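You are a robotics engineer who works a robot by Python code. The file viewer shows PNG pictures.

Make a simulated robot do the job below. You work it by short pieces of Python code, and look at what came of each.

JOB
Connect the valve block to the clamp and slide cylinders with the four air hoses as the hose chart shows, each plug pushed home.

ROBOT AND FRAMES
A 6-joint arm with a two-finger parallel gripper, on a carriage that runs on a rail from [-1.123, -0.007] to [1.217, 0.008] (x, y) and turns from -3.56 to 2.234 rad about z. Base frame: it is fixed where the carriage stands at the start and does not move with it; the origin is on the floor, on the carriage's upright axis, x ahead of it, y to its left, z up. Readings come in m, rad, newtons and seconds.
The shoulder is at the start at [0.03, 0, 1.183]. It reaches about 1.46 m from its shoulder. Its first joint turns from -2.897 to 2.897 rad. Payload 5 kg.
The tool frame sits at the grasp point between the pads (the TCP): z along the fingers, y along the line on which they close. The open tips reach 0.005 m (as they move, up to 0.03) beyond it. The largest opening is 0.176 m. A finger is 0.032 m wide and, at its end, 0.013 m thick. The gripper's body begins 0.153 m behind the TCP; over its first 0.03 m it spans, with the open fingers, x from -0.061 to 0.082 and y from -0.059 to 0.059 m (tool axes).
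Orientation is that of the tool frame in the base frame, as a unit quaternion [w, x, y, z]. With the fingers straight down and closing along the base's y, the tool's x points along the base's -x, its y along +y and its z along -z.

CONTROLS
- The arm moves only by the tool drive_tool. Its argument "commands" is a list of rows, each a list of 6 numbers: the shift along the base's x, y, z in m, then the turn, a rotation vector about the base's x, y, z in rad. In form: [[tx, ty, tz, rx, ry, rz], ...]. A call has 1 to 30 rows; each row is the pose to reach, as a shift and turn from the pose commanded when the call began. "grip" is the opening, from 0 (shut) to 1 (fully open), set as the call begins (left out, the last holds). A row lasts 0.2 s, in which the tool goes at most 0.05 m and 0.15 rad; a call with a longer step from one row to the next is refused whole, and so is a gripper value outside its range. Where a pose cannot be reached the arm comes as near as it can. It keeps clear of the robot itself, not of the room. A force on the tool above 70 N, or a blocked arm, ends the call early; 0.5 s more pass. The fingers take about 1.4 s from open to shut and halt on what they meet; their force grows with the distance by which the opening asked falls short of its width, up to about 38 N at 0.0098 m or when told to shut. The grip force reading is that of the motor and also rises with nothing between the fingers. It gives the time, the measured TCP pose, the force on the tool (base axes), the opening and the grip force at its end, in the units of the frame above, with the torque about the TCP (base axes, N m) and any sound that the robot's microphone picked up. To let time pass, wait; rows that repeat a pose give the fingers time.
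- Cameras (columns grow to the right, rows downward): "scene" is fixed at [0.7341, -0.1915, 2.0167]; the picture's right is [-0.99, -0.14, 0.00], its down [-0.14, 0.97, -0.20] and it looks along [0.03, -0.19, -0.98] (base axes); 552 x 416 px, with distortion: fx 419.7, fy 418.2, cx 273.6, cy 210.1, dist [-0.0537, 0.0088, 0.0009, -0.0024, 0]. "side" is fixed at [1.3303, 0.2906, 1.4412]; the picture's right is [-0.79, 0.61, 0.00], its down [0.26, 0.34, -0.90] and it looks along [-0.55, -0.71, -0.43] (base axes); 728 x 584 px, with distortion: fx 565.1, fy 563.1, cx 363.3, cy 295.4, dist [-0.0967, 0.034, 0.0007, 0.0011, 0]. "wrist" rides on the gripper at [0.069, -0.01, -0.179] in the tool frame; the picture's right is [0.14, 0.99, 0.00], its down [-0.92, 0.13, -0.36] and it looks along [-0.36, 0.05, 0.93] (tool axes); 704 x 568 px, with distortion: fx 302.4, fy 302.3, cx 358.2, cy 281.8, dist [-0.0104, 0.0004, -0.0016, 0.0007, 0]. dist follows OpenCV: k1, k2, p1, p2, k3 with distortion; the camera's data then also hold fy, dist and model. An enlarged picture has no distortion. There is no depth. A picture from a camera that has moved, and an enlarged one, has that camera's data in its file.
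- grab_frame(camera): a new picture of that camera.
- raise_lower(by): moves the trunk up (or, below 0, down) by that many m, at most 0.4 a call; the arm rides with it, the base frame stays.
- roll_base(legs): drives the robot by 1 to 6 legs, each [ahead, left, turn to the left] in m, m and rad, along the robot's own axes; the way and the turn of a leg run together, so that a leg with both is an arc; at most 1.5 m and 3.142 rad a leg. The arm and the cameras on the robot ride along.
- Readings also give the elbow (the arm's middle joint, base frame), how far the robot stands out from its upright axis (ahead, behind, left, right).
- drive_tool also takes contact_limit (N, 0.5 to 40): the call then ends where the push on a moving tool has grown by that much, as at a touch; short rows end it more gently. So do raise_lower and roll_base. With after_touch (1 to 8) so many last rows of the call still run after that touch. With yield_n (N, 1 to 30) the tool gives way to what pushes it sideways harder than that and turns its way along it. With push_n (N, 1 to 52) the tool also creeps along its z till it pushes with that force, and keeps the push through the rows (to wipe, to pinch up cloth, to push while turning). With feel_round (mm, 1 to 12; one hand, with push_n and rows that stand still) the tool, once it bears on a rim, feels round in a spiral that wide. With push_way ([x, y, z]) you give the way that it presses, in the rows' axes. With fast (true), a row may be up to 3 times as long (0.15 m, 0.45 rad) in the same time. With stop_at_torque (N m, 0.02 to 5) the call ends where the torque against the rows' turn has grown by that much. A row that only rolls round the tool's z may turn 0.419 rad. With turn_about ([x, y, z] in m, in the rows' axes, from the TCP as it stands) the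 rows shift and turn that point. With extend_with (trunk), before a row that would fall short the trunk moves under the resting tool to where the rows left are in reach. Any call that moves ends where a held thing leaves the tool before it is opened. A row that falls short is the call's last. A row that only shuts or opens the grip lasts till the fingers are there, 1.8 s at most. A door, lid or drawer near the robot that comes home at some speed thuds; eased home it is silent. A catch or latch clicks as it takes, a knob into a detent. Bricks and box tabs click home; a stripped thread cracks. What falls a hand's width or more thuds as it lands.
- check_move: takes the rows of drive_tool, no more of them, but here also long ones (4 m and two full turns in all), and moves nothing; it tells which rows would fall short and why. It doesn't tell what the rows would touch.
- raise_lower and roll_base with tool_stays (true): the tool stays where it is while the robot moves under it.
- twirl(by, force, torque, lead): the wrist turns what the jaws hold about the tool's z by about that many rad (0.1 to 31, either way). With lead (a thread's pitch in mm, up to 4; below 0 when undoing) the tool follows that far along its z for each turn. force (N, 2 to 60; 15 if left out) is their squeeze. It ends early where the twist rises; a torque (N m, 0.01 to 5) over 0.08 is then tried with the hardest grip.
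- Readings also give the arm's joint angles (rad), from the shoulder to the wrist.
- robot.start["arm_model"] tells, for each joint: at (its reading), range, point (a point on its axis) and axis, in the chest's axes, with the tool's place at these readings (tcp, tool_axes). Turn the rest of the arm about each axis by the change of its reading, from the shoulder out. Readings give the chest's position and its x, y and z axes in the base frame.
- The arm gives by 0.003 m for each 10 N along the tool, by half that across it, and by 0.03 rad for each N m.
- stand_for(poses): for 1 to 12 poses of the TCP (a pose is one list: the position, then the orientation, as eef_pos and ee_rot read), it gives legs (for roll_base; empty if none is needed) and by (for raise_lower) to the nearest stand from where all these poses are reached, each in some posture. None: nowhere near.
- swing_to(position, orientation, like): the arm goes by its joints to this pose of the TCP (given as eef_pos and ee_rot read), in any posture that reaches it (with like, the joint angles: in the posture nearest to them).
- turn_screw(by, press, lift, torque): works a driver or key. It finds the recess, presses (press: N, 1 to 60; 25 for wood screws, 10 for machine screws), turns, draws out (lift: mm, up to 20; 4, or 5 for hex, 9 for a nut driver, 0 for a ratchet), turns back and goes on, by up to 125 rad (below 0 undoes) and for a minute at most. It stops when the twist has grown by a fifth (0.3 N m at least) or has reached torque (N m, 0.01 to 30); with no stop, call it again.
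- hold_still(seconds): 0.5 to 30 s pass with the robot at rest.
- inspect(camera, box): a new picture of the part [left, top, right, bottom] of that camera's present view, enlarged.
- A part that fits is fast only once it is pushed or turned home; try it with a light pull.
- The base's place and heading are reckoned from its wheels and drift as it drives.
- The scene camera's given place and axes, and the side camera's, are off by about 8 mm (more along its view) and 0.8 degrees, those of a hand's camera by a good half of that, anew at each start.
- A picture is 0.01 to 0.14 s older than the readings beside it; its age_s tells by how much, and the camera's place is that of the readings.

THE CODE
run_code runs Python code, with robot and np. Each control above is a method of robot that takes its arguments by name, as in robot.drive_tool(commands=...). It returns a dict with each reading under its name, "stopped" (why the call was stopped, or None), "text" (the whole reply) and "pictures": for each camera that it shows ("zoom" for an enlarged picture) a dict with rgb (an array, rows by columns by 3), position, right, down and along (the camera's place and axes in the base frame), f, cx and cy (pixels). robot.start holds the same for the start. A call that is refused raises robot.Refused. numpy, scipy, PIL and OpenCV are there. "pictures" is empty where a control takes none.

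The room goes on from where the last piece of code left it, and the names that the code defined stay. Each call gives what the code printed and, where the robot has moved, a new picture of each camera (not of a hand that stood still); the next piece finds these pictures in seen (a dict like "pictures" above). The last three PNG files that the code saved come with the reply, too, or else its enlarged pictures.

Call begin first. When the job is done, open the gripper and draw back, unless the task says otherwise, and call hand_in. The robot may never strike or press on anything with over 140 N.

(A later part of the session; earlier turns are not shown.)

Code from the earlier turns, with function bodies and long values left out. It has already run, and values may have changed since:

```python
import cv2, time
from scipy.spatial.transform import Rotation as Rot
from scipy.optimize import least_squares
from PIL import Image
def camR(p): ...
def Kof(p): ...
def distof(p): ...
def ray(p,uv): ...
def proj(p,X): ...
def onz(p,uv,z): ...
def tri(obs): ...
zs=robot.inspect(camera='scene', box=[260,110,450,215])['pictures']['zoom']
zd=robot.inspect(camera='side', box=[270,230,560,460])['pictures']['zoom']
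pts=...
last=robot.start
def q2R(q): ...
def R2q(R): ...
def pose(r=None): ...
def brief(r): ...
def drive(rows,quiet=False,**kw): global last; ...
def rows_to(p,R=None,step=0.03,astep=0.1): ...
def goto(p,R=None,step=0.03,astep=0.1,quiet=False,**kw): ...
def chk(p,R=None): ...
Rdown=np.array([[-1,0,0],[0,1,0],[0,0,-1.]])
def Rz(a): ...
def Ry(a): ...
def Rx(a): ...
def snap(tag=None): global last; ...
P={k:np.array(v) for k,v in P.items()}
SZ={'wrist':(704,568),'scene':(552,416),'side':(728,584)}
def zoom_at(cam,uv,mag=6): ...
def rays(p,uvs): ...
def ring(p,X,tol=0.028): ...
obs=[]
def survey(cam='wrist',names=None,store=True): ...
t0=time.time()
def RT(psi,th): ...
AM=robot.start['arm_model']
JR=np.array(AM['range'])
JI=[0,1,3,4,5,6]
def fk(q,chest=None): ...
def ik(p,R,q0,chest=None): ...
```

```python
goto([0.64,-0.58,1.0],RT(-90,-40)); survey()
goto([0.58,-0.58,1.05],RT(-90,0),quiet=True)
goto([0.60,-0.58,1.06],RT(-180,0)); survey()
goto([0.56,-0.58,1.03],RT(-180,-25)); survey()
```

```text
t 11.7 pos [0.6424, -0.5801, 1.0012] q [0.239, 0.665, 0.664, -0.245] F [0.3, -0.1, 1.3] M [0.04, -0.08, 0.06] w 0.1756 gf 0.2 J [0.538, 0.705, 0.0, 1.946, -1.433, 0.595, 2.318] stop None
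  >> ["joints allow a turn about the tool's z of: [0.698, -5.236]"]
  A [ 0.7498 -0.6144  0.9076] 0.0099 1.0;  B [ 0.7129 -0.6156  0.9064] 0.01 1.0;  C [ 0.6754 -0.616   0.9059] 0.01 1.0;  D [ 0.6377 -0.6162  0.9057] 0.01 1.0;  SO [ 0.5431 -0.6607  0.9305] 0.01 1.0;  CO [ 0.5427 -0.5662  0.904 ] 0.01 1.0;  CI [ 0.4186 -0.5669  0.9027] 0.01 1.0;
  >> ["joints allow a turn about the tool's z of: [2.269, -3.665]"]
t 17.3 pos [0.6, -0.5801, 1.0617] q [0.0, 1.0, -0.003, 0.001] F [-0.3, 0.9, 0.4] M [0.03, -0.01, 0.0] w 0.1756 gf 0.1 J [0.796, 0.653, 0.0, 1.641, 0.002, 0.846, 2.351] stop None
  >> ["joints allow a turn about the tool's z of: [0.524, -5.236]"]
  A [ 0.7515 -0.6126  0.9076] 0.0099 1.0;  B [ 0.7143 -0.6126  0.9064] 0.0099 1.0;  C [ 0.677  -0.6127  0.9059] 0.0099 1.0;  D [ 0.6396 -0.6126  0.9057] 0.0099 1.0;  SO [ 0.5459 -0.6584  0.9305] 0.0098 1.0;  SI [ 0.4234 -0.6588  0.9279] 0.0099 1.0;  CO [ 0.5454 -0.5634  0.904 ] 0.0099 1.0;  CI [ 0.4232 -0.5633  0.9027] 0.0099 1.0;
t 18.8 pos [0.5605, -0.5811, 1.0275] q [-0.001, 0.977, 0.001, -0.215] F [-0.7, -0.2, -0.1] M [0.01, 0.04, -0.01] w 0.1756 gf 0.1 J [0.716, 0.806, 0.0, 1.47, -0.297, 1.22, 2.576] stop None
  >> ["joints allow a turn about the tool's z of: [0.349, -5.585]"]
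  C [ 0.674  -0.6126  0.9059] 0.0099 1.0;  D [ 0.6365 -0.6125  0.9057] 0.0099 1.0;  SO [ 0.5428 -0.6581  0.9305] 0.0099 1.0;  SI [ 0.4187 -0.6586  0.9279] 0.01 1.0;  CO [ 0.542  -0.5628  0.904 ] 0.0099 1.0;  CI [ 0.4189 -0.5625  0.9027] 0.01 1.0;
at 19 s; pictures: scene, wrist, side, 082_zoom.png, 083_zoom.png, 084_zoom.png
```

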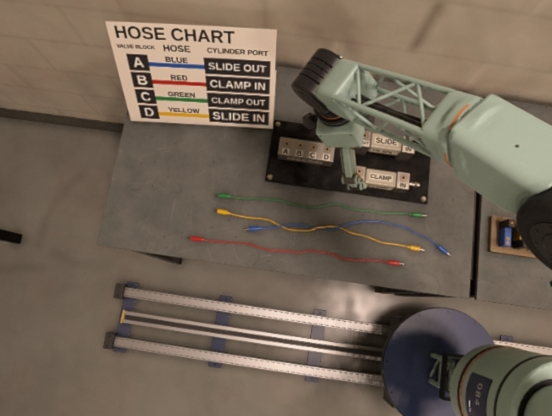

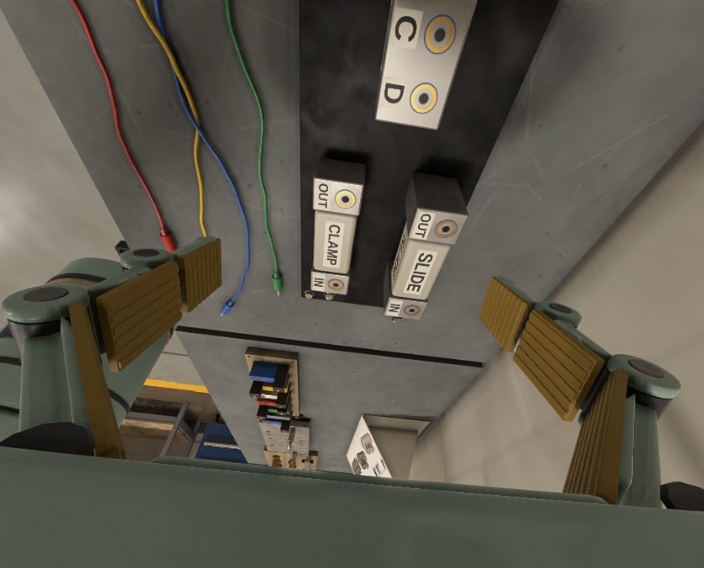

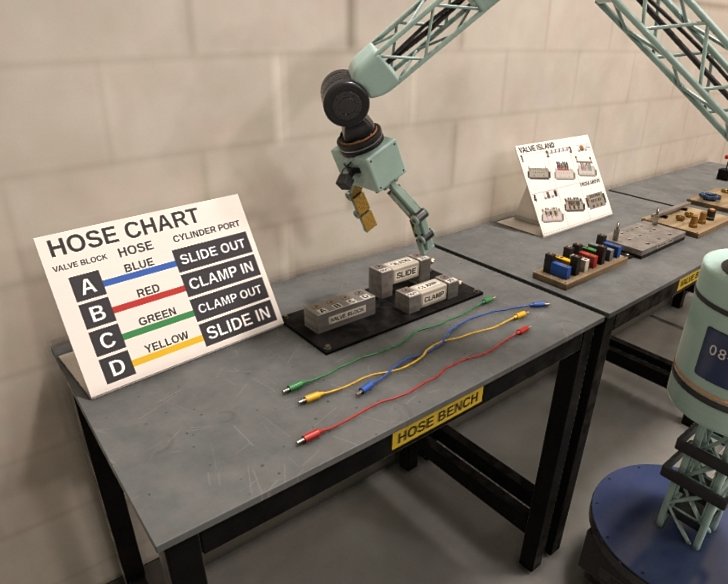

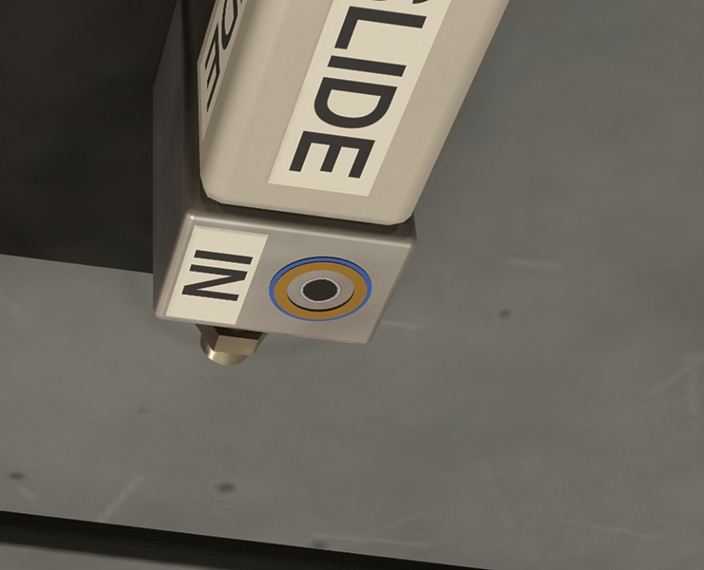

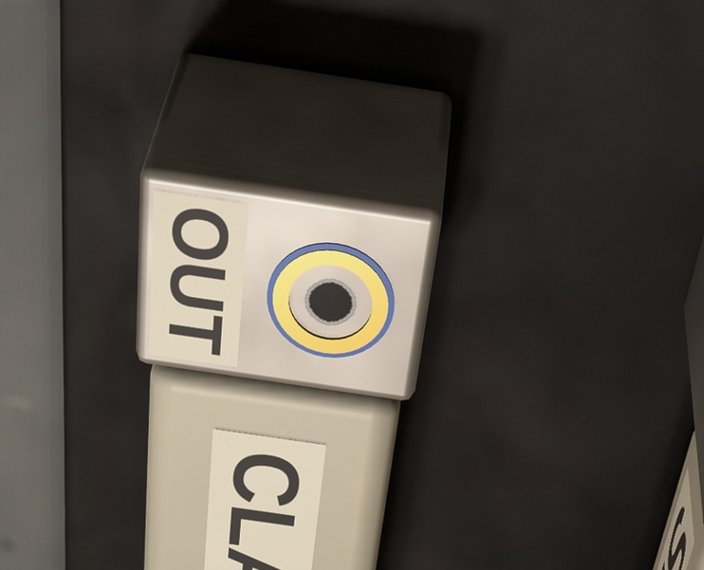

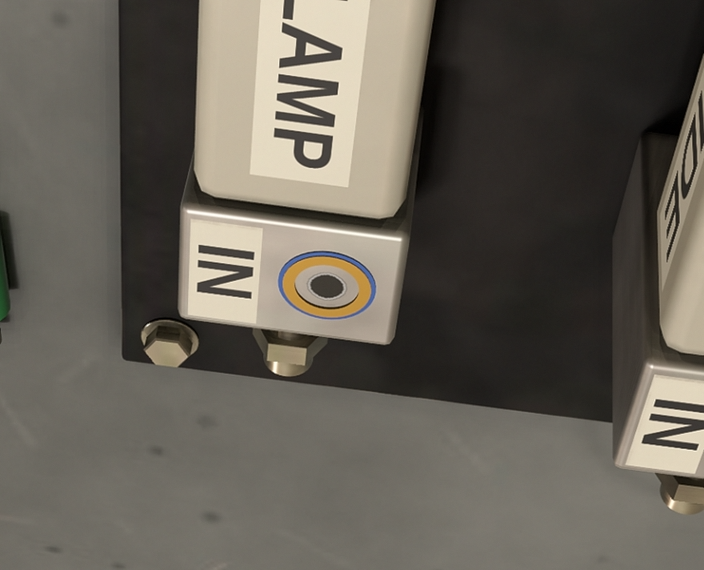

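```python
names=list(P)
CAL={'wrist':np.zeros(6),'side':np.zeros(6),'scene':np.zeros(6)}
def fix(p,cam,c=None):
    c=CAL[cam] if c is None else c
    R=camR(p); q=dict(p); q['position']=np.array(p['position'])+R@c[:3]; R2=R@Rot.from_rotvec(c[3:]).as_matrix()
    q['right'],q['down'],q['along']=R2.T; return q
def res(x):
    c=x[:6]; X=x[6:].reshape(-1,3); out=[]
    for cam,zz,k,uv,ps in obs:
        if cam!='wrist': continue
        o,d=ray(fix(zz,cam,c),uv); v=X[names.index(k)]-o
        out+=list(np.cross(v,d)*1000)
    out+=list(c[:3]/0.005*0.3)+list(c[3:]/0.008*0.3)
    return np.array(out)
x0=np.r_[np.zeros(6),np.array([P[k] for k in names]).ravel()]
s=least_squares(res,x0); print(np.sqrt(np.mean(res(x0)**2)),np.sqrt(np.mean(s.fun**2)),s.x[:6])
for k,X in zip(names,s.x[6:].reshape(-1,3)): print(k,X)
e=s.fun[:-6].reshape(-1,3)
for (cam,zz,k,uv,ps),ee in zip(obs,e): print(k,ps[0],ee.round(2))
```

```text
1.9365404360563747 0.3901419272965656 [ 0.0001 -0.0016 -0.0052 -0.0084  0.0062 -0.0007]
A [ 0.7536 -0.6144  0.907 ]
B [ 0.7158 -0.6144  0.9071]
C [ 0.6776 -0.6143  0.9074]
D [ 0.6398 -0.6144  0.9074]
SO [ 0.5445 -0.6613  0.9314]
SI [ 0.4217 -0.6614  0.9319]
CO [ 0.5442 -0.5649  0.9055]
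CI [ 0.4211 -0.565   0.9057]
A [ 0.6594 -0.5215  1.0594] [-0.23 -0.64  0.04]
B [ 0.6594 -0.5215  1.0594] [-0.26 -0.48  0.02]
C [ 0.6594 -0.5215  1.0594] [-0.45 -0.64  0.03]
D [ 0.6594 -0.5215  1.0594] [-0.44 -0.56  0.06]
SO [ 0.6594 -0.5215  1.0594] [-0.57 -0.2   0.16]
CO [ 0.6594 -0.5215  1.0594] [-0.41 -0.36  0.09]
A [ 0.4996 -0.58    1.0509] [0.49 0.23 0.47]
B [ 0.4996 -0.58    1.0509] [0.44 0.34 0.36]
C [ 0.4996 -0.58    1.0509] [0.25 0.18 0.18]
D [ 0.4996 -0.58    1.0509] [0.22 0.12 0.14]
SO [ 0.4996 -0.58    1.0509] [0.15 0.05 0.05]
SI [ 0.4996 -0.58    1.0509] [-0.01  0.32 -0.08]
CO [ 0.4996 -0.58    1.0509] [-0.02  0.12  0.  ]
CI [ 0.4996 -0.58    1.0509] [-0.29  0.13  0.01]
A [ 0.5191 -0.5792  1.0606] [-0.08  0.66 -0.26]
C [ 0.5191 -0.5792  1.0606] [-0.06  0.38 -0.15]
D [ 0.5191 -0.5792  1.0606] [-0.02  0.34 -0.12]
SO [ 0.5191 -0.5792  1.0606] [ 0.21  0.29 -0.12]
SI [ 0.5191 -0.5792  1.0606] [ 0.41  0.43 -0.33]
CO [ 0.5191 -0.5792  1.0606] [ 0.06  0.08 -0.01]
CI [ 0.5191 -0.5792  1.0606] [ 0.22  0.13 -0.08]
A [ 0.4999 -0.5608  1.0297] [-0.45 -0.37 -0.16]
B [ 0.4999 -0.5608  1.0297] [-0.45 -0.31 -0.15]
C [ 0.4999 -0.5608  1.0297] [-0.44 -0.4   0.04]
D [ 0.4999 -0.5608  1.0297] [-0.46 -0.43  0.13]
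SO [ 0.4999 -0.5608  1.0297] [-0.39 -0.43  0.49]
SI [ 0.4999 -0.5608  1.0297] [-0.09 -0.4   0.59]
CO [ 0.4999 -0.5608  1.0297] [-0.6  -0.53  0.28]
CI [ 0.4999 -0.5608  1.0297] [-0.65 -0.61  0.69]
A [ 0.6424 -0.5801  1.0012] [ 0.4  -0.02  0.28]
B [ 0.6424 -0.5801  1.0012] [ 0.53  0.24 -0.04]
C [ 0.6424 -0.5801  1.0012] [ 0.66  0.18 -0.05]
D [ 0.6424 -0.5801  1.0012] [ 0.72  0.3  -0.31]
SO [ 0.6424 -0.5801  1.0012] [ 0.59  0.31 -0.81]
CO [ 0.6424 -0.5801  1.0012] [ 1.07  0.37 -0.81]
CI [ 0.6424 -0.5801  1.0012] [ 0.98 -0.13 -0.99]
A [ 0.6    -0.5801  1.0617] [-0.3   0.15 -0.09]
B [ 0.6    -0.5801  1.0617] [-0.32  0.11 -0.05]
C [ 0.6    -0.5801  1.0617] [-0.55 -0.37  0.04]
D [ 0.6    -0.5801  1.0617] [-0.55 -0.44  0.11]
SO [ 0.6    -0.5801  1.0617] [-0.51 -0.56  0.37]
SI [ 0.6    -0.5801  1.0617] [-0.41 -0.53  0.48]
CO [ 0.6    -0.5801  1.0617] [-0.6  -0.49  0.22]
CI [ 0.6    -0.5801  1.0617] [-0.59 -0.38  0.43]
C [ 0.5605 -0.5811  1.0275] [ 0.57  0.58 -0.15]
D [ 0.5605 -0.5811  1.0275] [ 0.5   0.47 -0.2 ]
SO [ 0.5605 -0.5811  1.0275] [ 0.31  0.27 -0.31]
SI [ 0.5605 -0.5811  1.0275] [ 0.14  0.44 -0.34]
CO [ 0.5605 -0.5811  1.0275] [ 0.33  0.54 -0.19]
CI [ 0.5605 -0.5811  1.0275] [ 0.16  0.76 -0.15]
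at 19 s; pictures: none, as the robot has not moved
```

```python
CAL['wrist']=s.x[:6].copy()
for k,X in zip(names,s.x[6:].reshape(-1,3)): P[k]=X.copy()
goto([0.62,-0.50,1.05],RT(-180,0),quiet=True)
goto([0.92,-0.40,1.0],RT(-180,0))
survey('side'); survey('scene')
```

```text
>> ["joints allow a turn about the tool's z of: [0.524, -5.411]"]
t 22.9 pos [0.921, -0.4008, 1.0011] q [-0.001, 1.0, 0.003, -0.003] F [0.2, -0.1, -0.6] M [-0.05, 0.0, 0.02] w 0.1756 gf 0.1 J [0.422, 0.937, 0.0, 1.162, 0.0, 1.051, 2.714] stop None
  >> ["joints allow a turn about the tool's z of: [0.175, -5.585]"]
at 23 s; pictures: scene, wrist, side, 103_zoom.png, 104_zoom.png, 105_zoom.png
```

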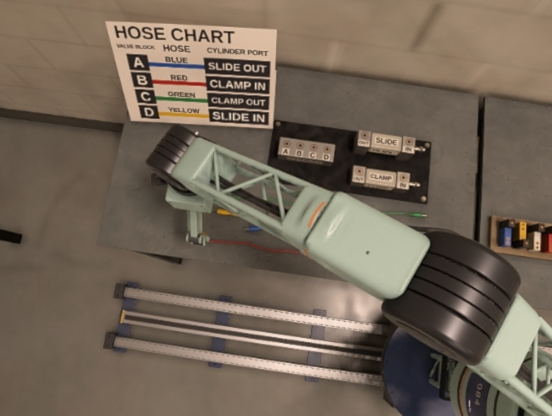

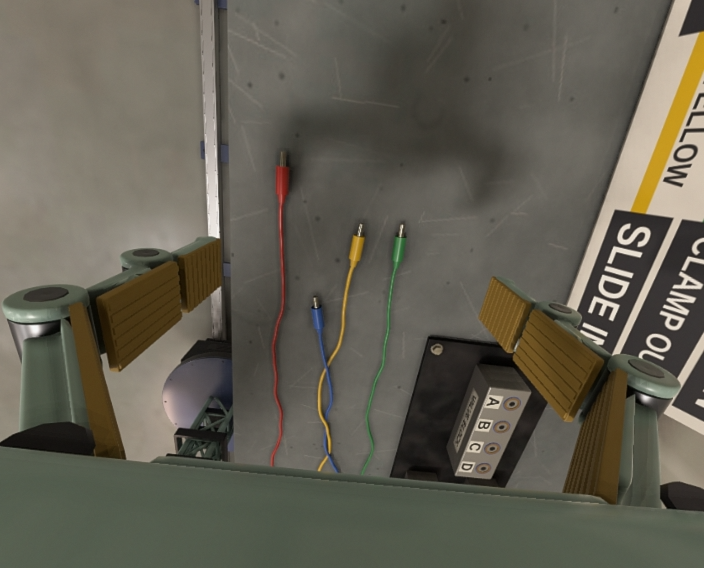

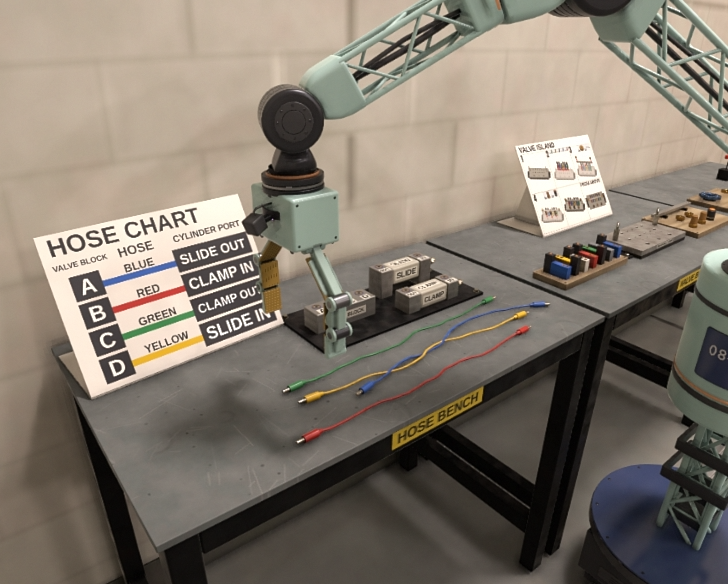

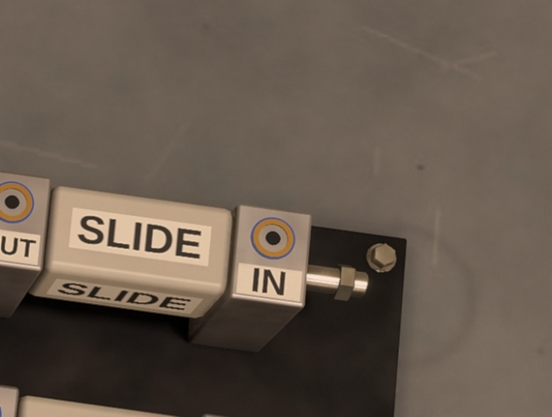

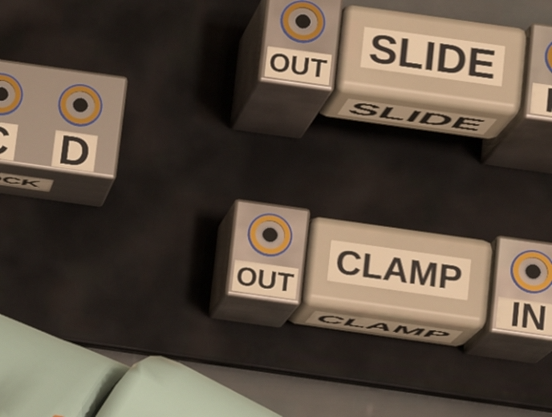

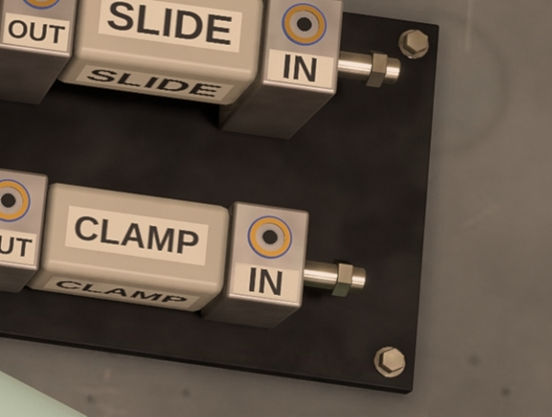

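```python
def darkc(p,uv,r=5):
    g=p['rgb'].astype(float).mean(2); u,v=uv
    for it in range(3):
        u0,v0=int(round(u)),int(round(v)); w=g[v0-r:v0+r+1,u0-r:u0+r+1]
        wt=np.clip((w.min()+np.median(w))/2+5-w,0,None); ys,xs=np.mgrid[v0-r:v0+r+1,u0-r:u0+r+1]
        u,v=(wt*xs).sum()/wt.sum(),(wt*ys).sum()/wt.sum()
    return np.array([u,v])
FO={'scene':[],'side':[]}
for k in names:
    FO['scene'].append((zs,darkc(zs,pts[k][0],6),P[k])); FO['side'].append((zd,darkc(zd,pts[k][1],4),P[k]))
def calfixed(cam):
    def f(c):
        out=[]
        for p,uv,X in FO[cam]:
            o,d=ray(fix(p,cam,c),uv); out+=list(np.cross(X-o,d)*1000)
        return np.r_[out,c[:3]/0.008*0.3,c[3:]/0.012*0.3]
    s=least_squares(f,np.zeros(6)); CAL[cam]=s.x; print(cam,s.x,np.sqrt(np.mean(s.fun[:-6]**2)))
calfixed('scene');calfixed('side')
def setw(w,n=3,**kw): return drive([[0]*6]*n,grip=float(np.clip(w/0.176,0,1)),**kw)
setw(0.014)
def look(cam,X,mag=6,save=None,marks=None):
    w=fix(robot.grab_frame(camera=cam)['pictures'][cam],cam)
    z=fix(zoom_at(cam,proj(w,X)[0],mag),cam)
    if save: show(z,save,marks)
    return z
def show(z,name,marks=None):
    im=np.ascontiguousarray(z['rgb'].copy())
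    if marks is not None:
        for m in proj(z,np.array(marks)):
            if np.all(np.abs(m)<1e4): cv2.drawMarker(im,(int(round(m[0])),int(round(m[1]))),(255,0,255),cv2.MARKER_CROSS,9,1)
    Image.fromarray(im).save(name+'.png')
p0,R0=pose()
fs=look('side',p0+[0,0,0.02],5,'a',[p0]); fw=look('wrist',p0,3,'b',[p0]); pw=look('wrist',[0.92,-0.41,0.857],3.2,'c')
```

```text
scene [ 0.0056 -0.0043  0.0047  0.0046 -0.001  -0.0095] 0.08871490643099324
side [-0.0097 -0.0033  0.0005  0.0001  0.0081 -0.0071] 0.21380055208892482
t 24.8 pos [0.9206, -0.4009, 1.0016] q [-0.002, 1.0, 0.002, 0.0] F [0.5, -0.3, -0.9] M [-0.01, 0.0, 0.02] w 0.0138 gf 0.0 J [0.424, 0.93, 0.0, 1.175, 0.005, 1.037, 2.71] stop None
  >> ['mean force: [-0.12, -0.26, -0.09]', "joints allow a turn about the tool's z of: [0.175, -5.585]"]
at 25 s; pictures: scene, wrist, side, a.png, b.png, c.png
```

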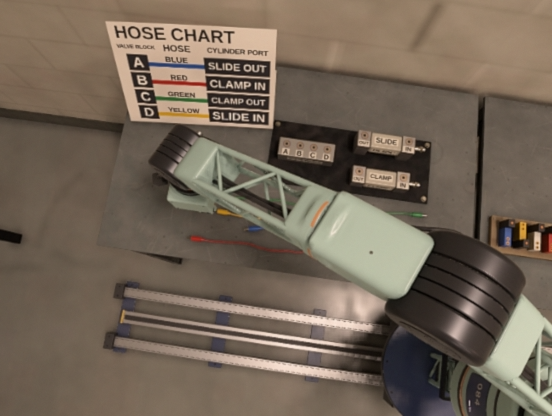

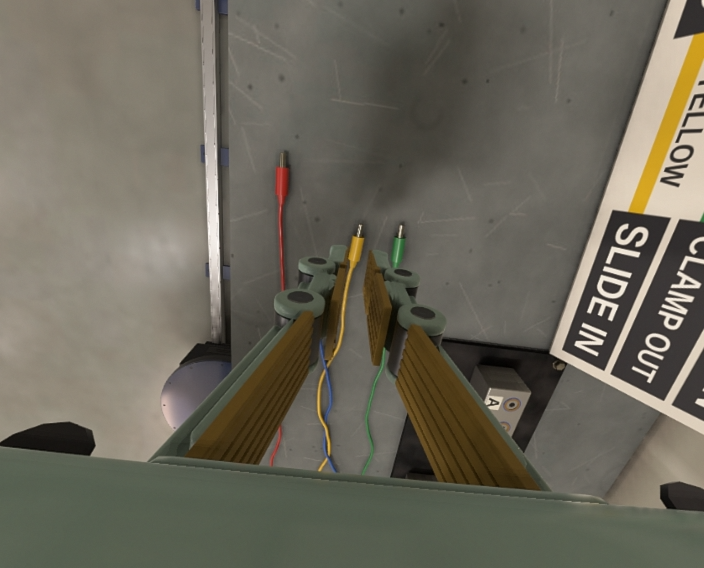

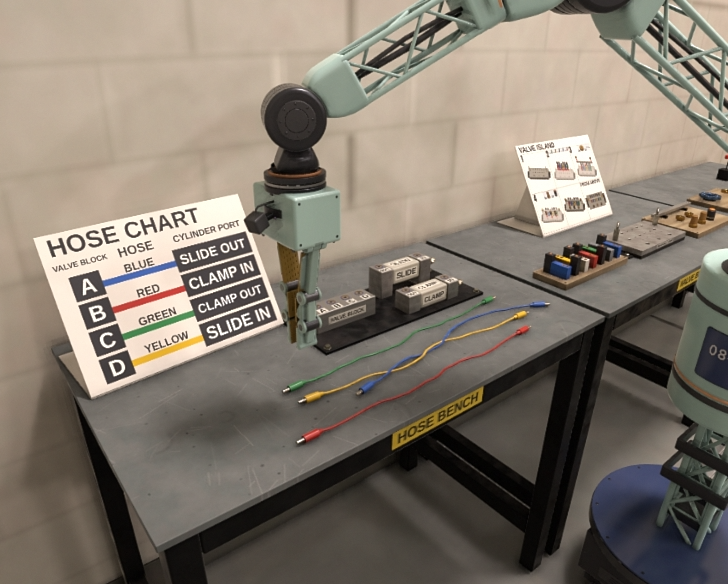

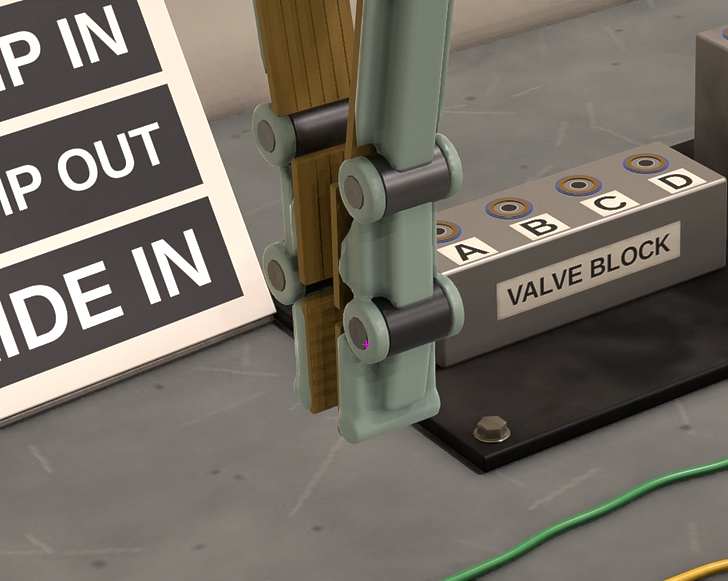

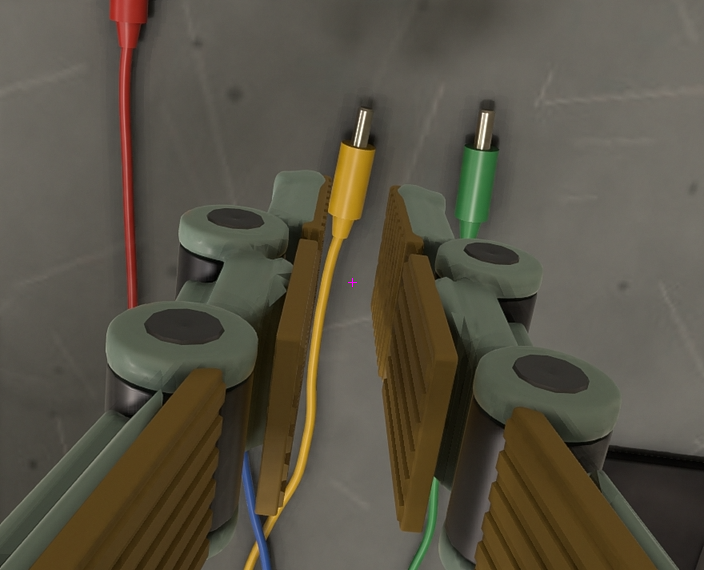

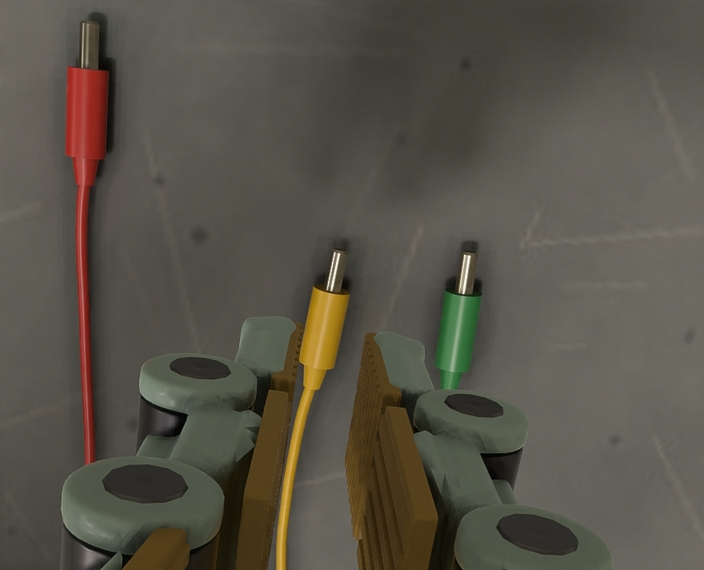

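```python
for a,b in [((312,413),(392,186)),((339,434),(332,178))]:
    X,e=tri([(fs,a),(fw,b)]); print(R0.T@(X-p0),e)
ps=look('side',[0.92,-0.39,0.857],6,'a')
goto([1.08,-0.42,0.93],RT(-180,0))
r=drive([[0,0,-0.004*(i+1),0,0,0] for i in range(18)],contact_limit=3)
r=robot.hold_still(seconds=0.6); last=r; print(r['text'])
p0,R0=pose(); fs=look('side',p0,6,'b',[p0,p0+R0@[0,0,0.03]])
```

```text
[0.0167 0.0075 0.0234] [0.0006, 0.0006]
[ 0.0159 -0.0069  0.0251] [0.0002, 0.0002]
t 26.7 pos [1.0698, -0.4185, 0.9302] q [-0.001, 1.0, 0.002, 0.001] F [-0.1, 0.0, 0.5] M [0.0, -0.03, 0.03] w 0.0138 gf 0.0 J [0.382, 1.417, 0.0, 0.197, 0.003, 1.525, 2.754] stop None
  >> ['out of reach, approached as far as the arm can: row 6 (row 6: the arm is stretched; short by 0.009 m and 0.0 rad)', "joints allow a turn about the tool's z of: [0.175, -5.76]"]
t 30.3 pos [1.0705, -0.4154, 0.8789] q [-0.002, 1.0, 0.002, 0.0] F [0.1, 0.6, -0.4] M [-0.02, -0.02, 0.02] w 0.0138 gf 0.0 J [0.382, 1.428, 0.0, 0.288, 0.003, 1.426, 2.754] stop stopped in row 15: the force on the tool changed by as much as was asked; the commanded pose now lies on the row's line, as far along as the tool got
  >> ["joints allow a turn about the tool's z of: [0.175, -5.76]", "stopped in row 15: the force on the tool changed by as much as was asked; the commanded pose now lies on the row's line, as far along as the tool got"]
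time_s: 30.9
eef_pos: [1.0705, -0.4154, 0.8789]
ee_rot: [-0.002, 1.0, 0.002, 0.0]
ft_force: [0.0, 0.2, 0.2]
mean force: [-0.3, -0.17, 0.46]
moment: [0.0, 0.0, -0.06]
width: 0.0138
grasp_force: 0.1
joint angles: [0.382, 1.428, 0.0, 0.288, 0.003, 1.426, 2.754]
elbow: [0.6308, -0.2387, 1.2388]
trunk travel left (down, up): [-0.153, 0.197]
robot x, y, heading: [0.0003, 0.001, -0.004]
stands out: [1.448, 1.353, 0.346, 0.477]
chest position: [-0.0003, 0.0003, 1.1856]
chest axes: [[1.0, 0.0, 0.0], [0.0, 1.0, 0.0], [0.0, 0.0, 1.0]]
at 31 s; pictures: scene, wrist, side, a.png, b.png
```

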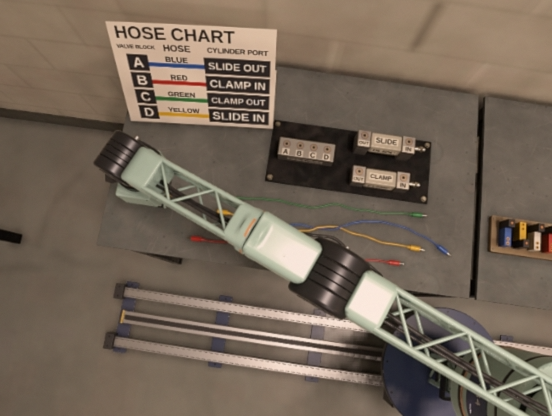

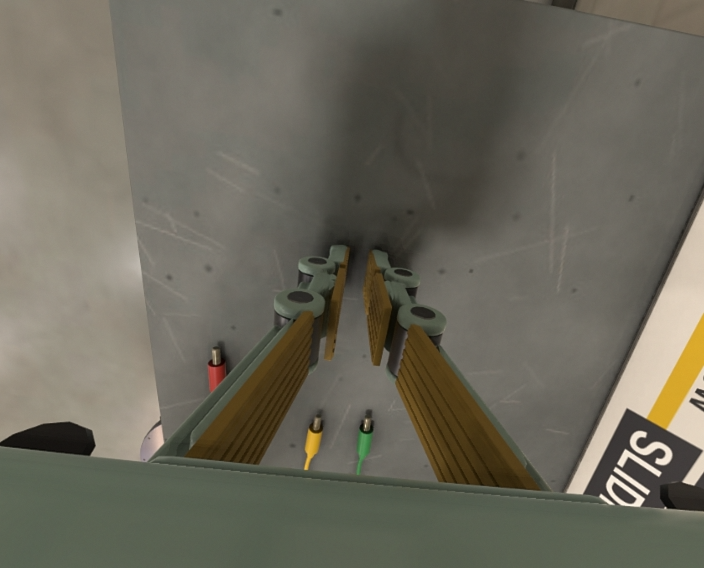

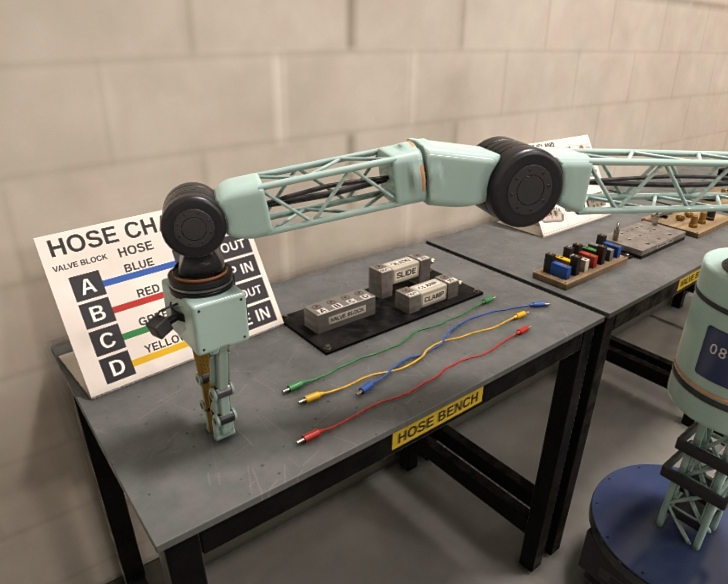

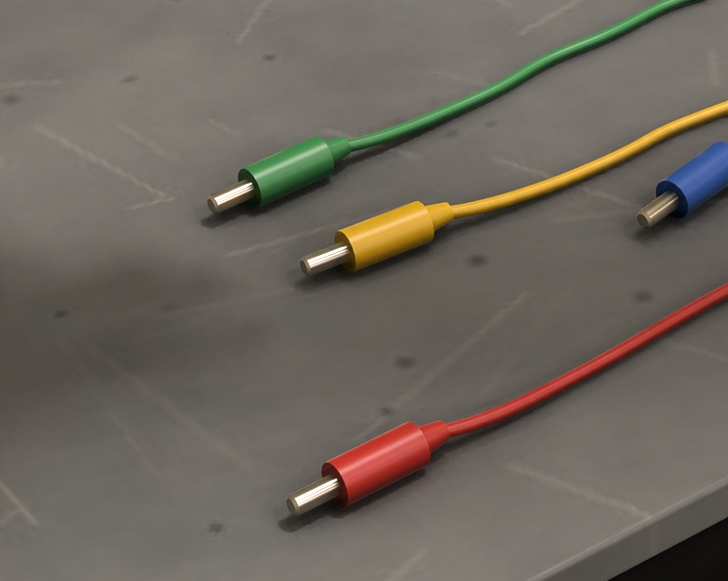

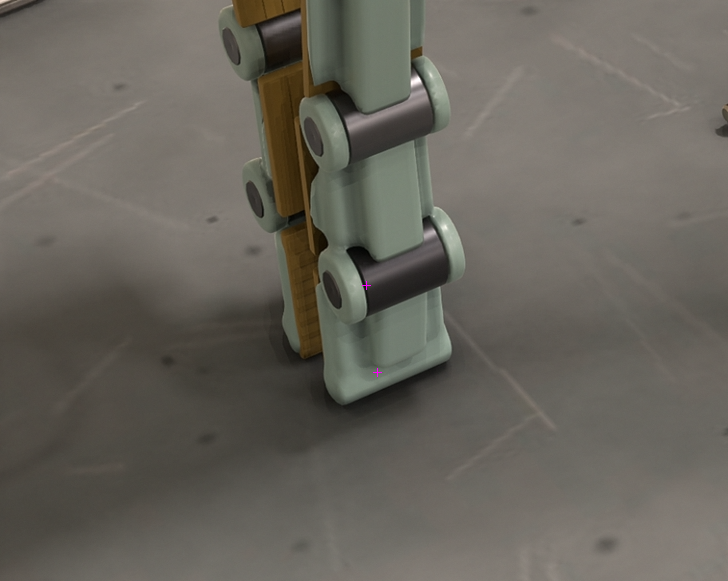

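```python
pw2=look('wrist',[0.935,-0.43,0.857],5,'a')
drive([[-0.005*(i+1),0,0.01*(i+1),0,0,0] for i in range(6)])
for n,a,b in [('g tip',(213,205),(469,252)),('y tip',(307,267),(339,250)),('r tip',(294,506),(91,22))]:
    print(n,*tri([(ps,a),(pw,b)]))
for n,a,b in [('g neck',(350,146),(450,388)),('y neck',(452,211),(312,389)),('r neck',(447,431),(84,185))]:
    print(n,*tri([(ps,a),(pw,b)]))
for n,uv in [('tip',(91,21)),('front',(88,69)),('back',(85,158)),('neck',(84,185)),('L',(67,69)),('R',(109,70)),('pl',(81,50)),('pr',(99,50))]: print(n,onz(pw,uv,0.861))
```

```text
t 32.5 pos [1.041, -0.418, 0.9374] q [-0.002, 1.0, 0.002, 0.001] F [0.1, -0.8, 0.4] M [-0.01, 0.0, -0.02] w 0.0138 gf 0.2 J [0.393, 1.234, 0.0, 0.616, 0.005, 1.288, 2.742] stop None
  >> ["joints allow a turn about the tool's z of: [0.175, -5.76]"]
g tip [ 0.9379 -0.4467  0.861 ] [0.0002, 0.0002]
y tip [ 0.932  -0.4034  0.8608] [0.0, 0.0]
r tip [ 0.9903 -0.3173  0.8599] [0.0, 0.0]
g neck [ 0.8885 -0.4493  0.8601] [0.0008, 0.0008]
y neck [ 0.8819 -0.4013  0.8603] [0.0, 0.0]
r neck [ 0.9408 -0.3178  0.8601] [0.0, 0.0]
tip [ 0.9906 -0.3176  0.861 ]
front [ 0.9766 -0.3174  0.861 ]
back [ 0.9495 -0.3179  0.861 ]
neck [ 0.9409 -0.318   0.861 ]
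L [ 0.9757 -0.3109  0.861 ]
R [ 0.9773 -0.3239  0.861 ]
pl [ 0.9818 -0.3149  0.861 ]
pr [ 0.9826 -0.3205  0.861 ]
at 32 s; pictures: scene, wrist, side, a.png
```

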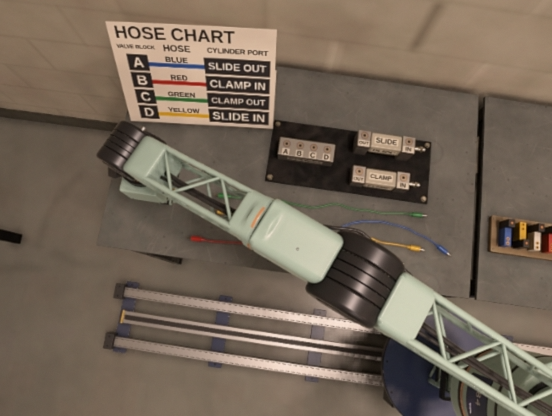

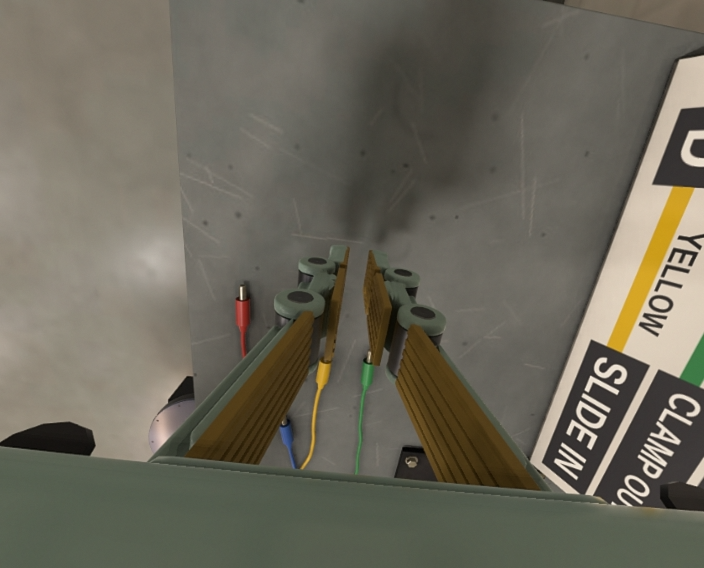

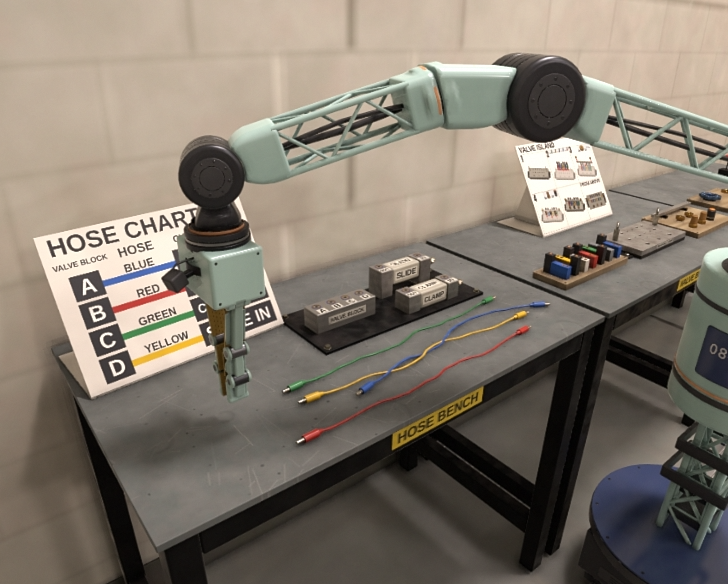

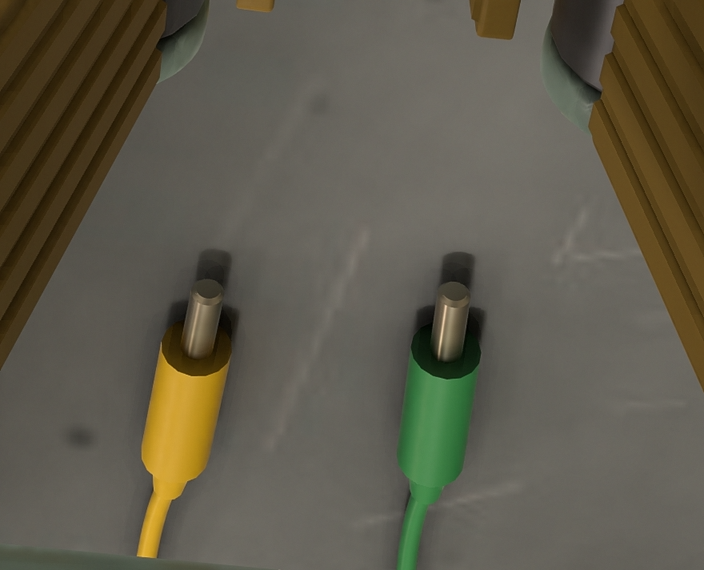

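```python
ZT=0.854; ZP=0.8605; CORN=np.array([-0.016,0,0.025])
def psith(R):
    # R = Rz(psi) Ry(th) Rdown
    M=R@Rdown.T; psi=np.degrees(np.arctan2(-M[0,1],M[1,1])); th=np.degrees(np.arctan2(-M[2,0],M[2,2]))
    if psi>90: psi-=360
    return psi,th
def pickpose(tip,yaw,a=60,back=0.033,h=0.0007):
    t=np.array([np.cos(np.radians(yaw)),np.sin(np.radians(yaw)),0]); psi=yaw-180
    R=RT(psi,a); c=np.array([tip[0],tip[1],ZT+h])-back*t
    return c-R@CORN,R,psi
def path(ways,step=0.025,astep=0.09):
    # ways: list of (x,y,z,psi,th) from the present pose
    p0,R0=pose(); cur=np.r_[p0,psith(R0)]; out=[]
    if abs(ways[0][3]-cur[3])>200: cur[3]+=360*np.sign(ways[0][3]-cur[3])
    for w in ways:
        w=np.array(w,float); d=w-cur
        n=max(1,int(np.ceil(max(np.linalg.norm(d[:3])/step,np.radians(np.linalg.norm(d[3:]))/astep))))
        for i in range(n):
            v=cur+d*(i+1)/n; out.append((v[:3],RT(v[3],v[4])))
        cur=w
    return out
def sim(pl,q=None,every=4):
    q=np.array(last['joint angles'] if q is None else q); mx=0; ok=True
    for i,(p,R) in enumerate(pl):
        q2,e=ik(p,R,q); d=np.abs(q2-q).max(); mx=max(mx,d); q=q2
        good=((q>=JR[:,0]-1e-6)&(q<=JR[:,1]+1e-6)).all() and e<1e-3; ok&=good
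        if every and (i%every==0 or i==len(pl)-1): print('  ',i,p,q,round(d,2),'' if good else 'BAD')
    print('ok',ok,'max step',round(mx,2),'end',q); return ok,mx,q
def follow(pl,quiet=False,**kw):
    i=0
    while i<len(pl):
        p0,R0=pose(); ch=pl[i:i+30]; i+=30
        rows=[np.r_[p-p0,Rot.from_matrix(R@R0.T).as_rotvec()] for p,R in ch]
        r=drive(rows,quiet=quiet or i<len(pl),**kw)
        if r['stopped']: break
    return r
gt=onz(pw,(469,252),ZP); gn=onz(pw,(450,388),ZP); gt2=onz(pw2,(454,291),ZP); print(gt,gn,gt2,np.degrees(np.arctan2(*(gt-gn)[1::-1])))
pp,Rp,psi=pickpose(gt,2.5); print(pp,psi)
pl=path([[0.90,-0.44,1.0,-180,0],[*(pp+[0,0,0.06]),psi,60]]); sim(pl)
pl2=path([[0.90,-0.44,1.0,-180,0],[*(pp+[0,0,0.06]),psi,60],[0.85,-0.45,1.0,-170,45],[0.74,-0.50,1.02,-130,0],[0.678,-0.59,0.99,-90,-30]]); sim(pl2)
```

```text
[ 0.9376 -0.4466  0.8605] [ 0.8894 -0.4495  0.8605] [ 0.9396 -0.4476  0.8605] 3.3885582845955593
[ 0.891  -0.4487  0.8811] -177.5
   0 [ 1.0209 -0.4211  0.9463] [0.4023 1.1786 0.     0.7288 0.0008 1.2326 2.7356] 0.11 
   4 [ 0.9403 -0.4337  0.9821] [0.4449 1.0036 0.     1.0567 0.0004 1.0808 2.6953] 0.07 
   8 [ 0.8985 -0.4414  0.9902] [0.4993 0.8675 0.     1.3643 0.1226 0.7606 2.5525] 0.13 
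   12 [ 0.8955 -0.4443  0.9705] [0.5702 0.813  0.     1.6576 0.9177 0.359  1.7287] 0.34 
   16 [ 0.8925 -0.4472  0.9509] [0.6447 0.8633 0.     1.8477 2.0851 0.5871 0.4943] 0.18 
   18 [ 0.891  -0.4487  0.9411] [0.6783 0.9254 0.     1.8985 2.2494 0.8257 0.2846] 0.12 
ok True max step 0.41 end [0.6783 0.9254 0.     1.8985 2.2494 0.8257 0.2846]
   0 [ 1.0209 -0.4211  0.9463] [0.4023 1.1786 0.     0.7288 0.0008 1.2326 2.7356] 0.11 
   4 [ 0.9403 -0.4337  0.9821] [0.4449 1.0036 0.     1.0567 0.0004 1.0808 2.6953] 0.07 
   8 [ 0.8985 -0.4414  0.9902] [0.4993 0.8675 0.     1.3643 0.1226 0.7606 2.5525] 0.13 
   12 [ 0.8955 -0.4443  0.9705] [0.5702 0.813  0.     1.6576 0.9177 0.359  1.7287] 0.34 
   16 [ 0.8925 -0.4472  0.9509] [0.6447 0.8633 0.     1.8477 2.0851 0.5871 0.4943] 0.18 
   20 [ 0.8705 -0.4493  0.9705] [0.6915 0.8444 0.     1.8727 1.9885 0.6726 0.4943] 0.14 
   24 [ 0.8317 -0.4583  1.0033] [0.7049 0.769  0.     1.7425 1.1978 0.5807 1.1227] 0.21 
   28 [ 0.795 -0.475  1.01 ] [0.6888 0.771  0.     1.5896 0.5735 0.7217 1.5046] 0.13 
   32 [ 0.7583 -0.4917  1.0167] [0.6427 0.7711 0.     1.5117 0.1731 0.8438 1.6283] 0.09 
   36 [ 0.7276 -0.518   1.014 ] [ 0.5989  0.7681  0.      1.5227 -0.1392  0.8514  1.6222] 0.07 
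   40 [ 0.7028 -0.554   1.002 ] [ 0.5759  0.7559  0.      1.6222 -0.4626  0.7235  1.6175] 0.09 
   44 [ 0.678 -0.59   0.99 ] [ 0.5791  0.7329  0.      1.7991 -0.9952  0.5222  1.8522] 0.17 
ok True max step 0.41 end [ 0.5791  0.7329  0.      1.7991 -0.9952  0.5222  1.8522]
at 32 s; pictures: none, as the robot has not moved
```

```python
_drive=drive
def drive(rows,quiet=False,**kw):
    global last
    r=robot.drive_tool(commands=[[float(x) for x in row] for row in rows],**kw); last=r
    if not quiet: brief(r)
    extra=[l for l in r['text'].split('\n') if not any(l.startswith(k) for k in ['joints allow','time_s','eef_pos','ee_rot','ft_force','moment','width','grasp_force','joint angles','elbow','trunk','robot x','stands out','chest','at '])]
    if extra: print('  >>',extra)
    return r
def plugwire(tip,t):
    t=np.array(t,float);t/=np.linalg.norm(t);u=np.cross(t,[0.3,0.5,0.8]);u/=np.linalg.norm(u);v=np.cross(t,u)
    a=np.linspace(0,2*np.pi,25); C=np.outer(np.cos(a),u)+np.outer(np.sin(a),v)
    return [np.array(tip)-s*t+r*C for s,r in [(0.0,0.00275),(0.014,0.0065),(0.041,0.0065)]]
def draw(z,name,curves=(),marks=None):
    im=np.ascontiguousarray(z['rgb'].copy())
    for c in curves:
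        uv=proj(z,c); cv2.polylines(im,[np.round(uv*16).astype(np.int32)],False,(255,0,255),1,cv2.LINE_AA,4)
    if marks is not None:
        for m in proj(z,np.array(marks)): cv2.drawMarker(im,(int(round(m[0])),int(round(m[1]))),(0,255,255),cv2.MARKER_CROSS,9,1)
    if name: Image.fromarray(im).save(name+'.png')
    return im
def yawv(y): return np.array([np.cos(np.radians(y)),np.sin(np.radians(y)),0])
tip=np.array([0.938,-0.4468,ZP]); yaw=3
pp,Rp,psi=pickpose(tip,yaw)
follow(path([[0.90,-0.44,1.0,-180,0],[*(pp+[0,0,0.03]),psi,60]],astep=0.07),grip=0.030/0.176)
zw=look('wrist',tip-0.02*yawv(yaw),5); draw(zw,'a',plugwire(tip,yawv(yaw)))
zd_=look('side',tip-0.04*yawv(yaw)+[0,0,0.02],6); draw(zd_,'b',plugwire(tip,yawv(yaw)));
```

```text
t 37.3 pos [0.8908, -0.4479, 0.9129] q [-0.012, 0.865, 0.021, 0.501] F [0.3, -0.1, 0.6] M [-0.02, 0.06, -0.06] w 0.0302 gf 0.1 J [0.679, 0.967, 0.0, 1.888, 2.265, 0.848, 0.253] stop None
at 37 s; pictures: scene, wrist, side, a.png, b.png
```

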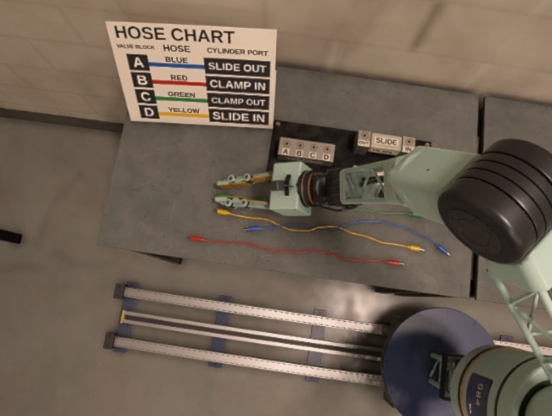

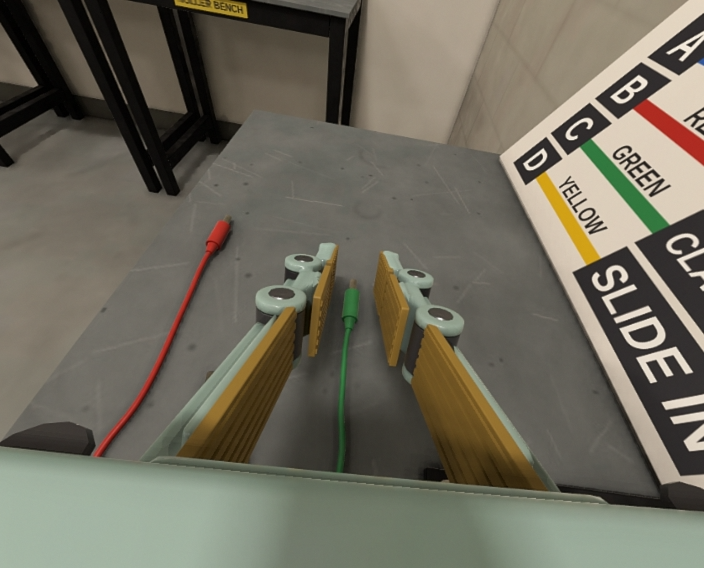

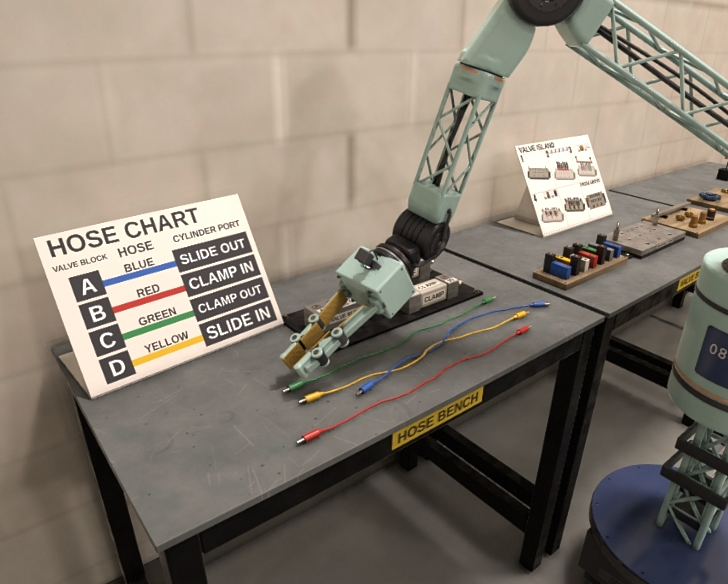

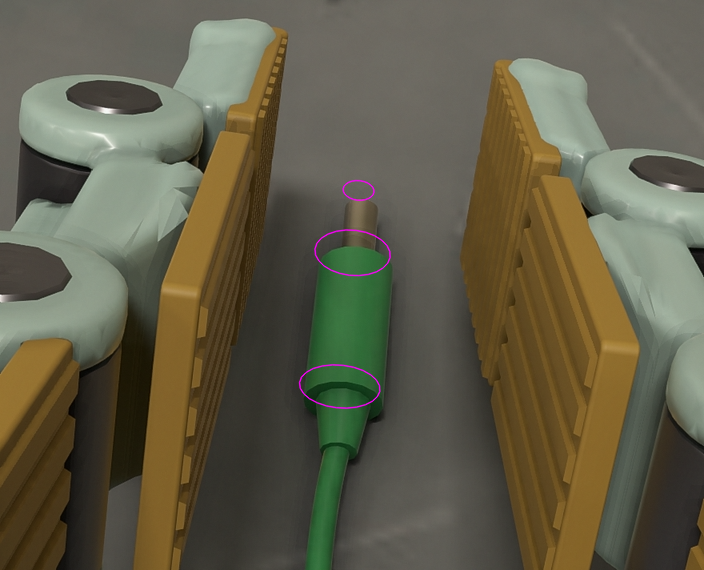

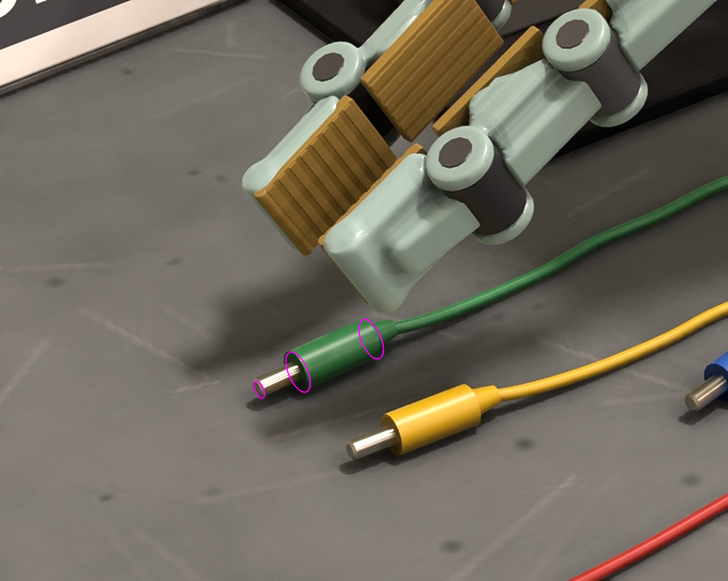

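```python
def still(s=0.5,show_=True):
    global last
    last=robot.hold_still(seconds=s)
    if show_: brief(last); print('   meanF',last.get('mean force'))
    return last
still()
def padwire(w=None):
    p0,R0=pose(); w=last['width'] if w is None else w
    return [np.array([p0+R0@np.array([x,s*w/2,z]) for x,z in [(-.016,-0.012),(-.016,.025),(.016,.025),(.016,-0.012)]]) for s in (-1,1)]
zw=look('wrist',tip-0.02*yawv(yaw),5); draw(zw,'a',plugwire(tip,yawv(yaw))+padwire())
zd_=look('side',tip-0.04*yawv(yaw)+[0,0,0.02],6); draw(zd_,'b',plugwire(tip,yawv(yaw))+padwire());
zc=look('scene',tip-0.03*yawv(yaw)+[0,0,0.02],6); draw(zc,'c',plugwire(tip,yawv(yaw))+padwire());
print(fk(last['joint angles']),pose())
```

```text
t 37.9 pos [0.89, -0.4492, 0.9111] q [-0.013, 0.865, 0.021, 0.501] F [-0.2, 0.6, -0.5] M [0.0, 0.01, -0.01] w 0.0302 gf 0.0 J [0.681, 0.969, 0.0, 1.888, 2.262, 0.85, 0.255] stop None
   meanF [-0.01, -0.21, -0.15]
(array([ 0.89  , -0.4486,  0.9112]), array([[ 0.4985,  0.0492,  0.8655],
       [ 0.0225, -0.9988,  0.0438],
       [ 0.8666, -0.0024, -0.499 ]])) (array([ 0.89  , -0.4492,  0.9111]), array([[ 0.497 ,  0.0494,  0.8663],
       [ 0.0233, -0.9988,  0.0435],
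       [ 0.8674, -0.0014, -0.4976]]))
at 38 s; pictures: scene, wrist, side, a.png, b.png, c.png
```

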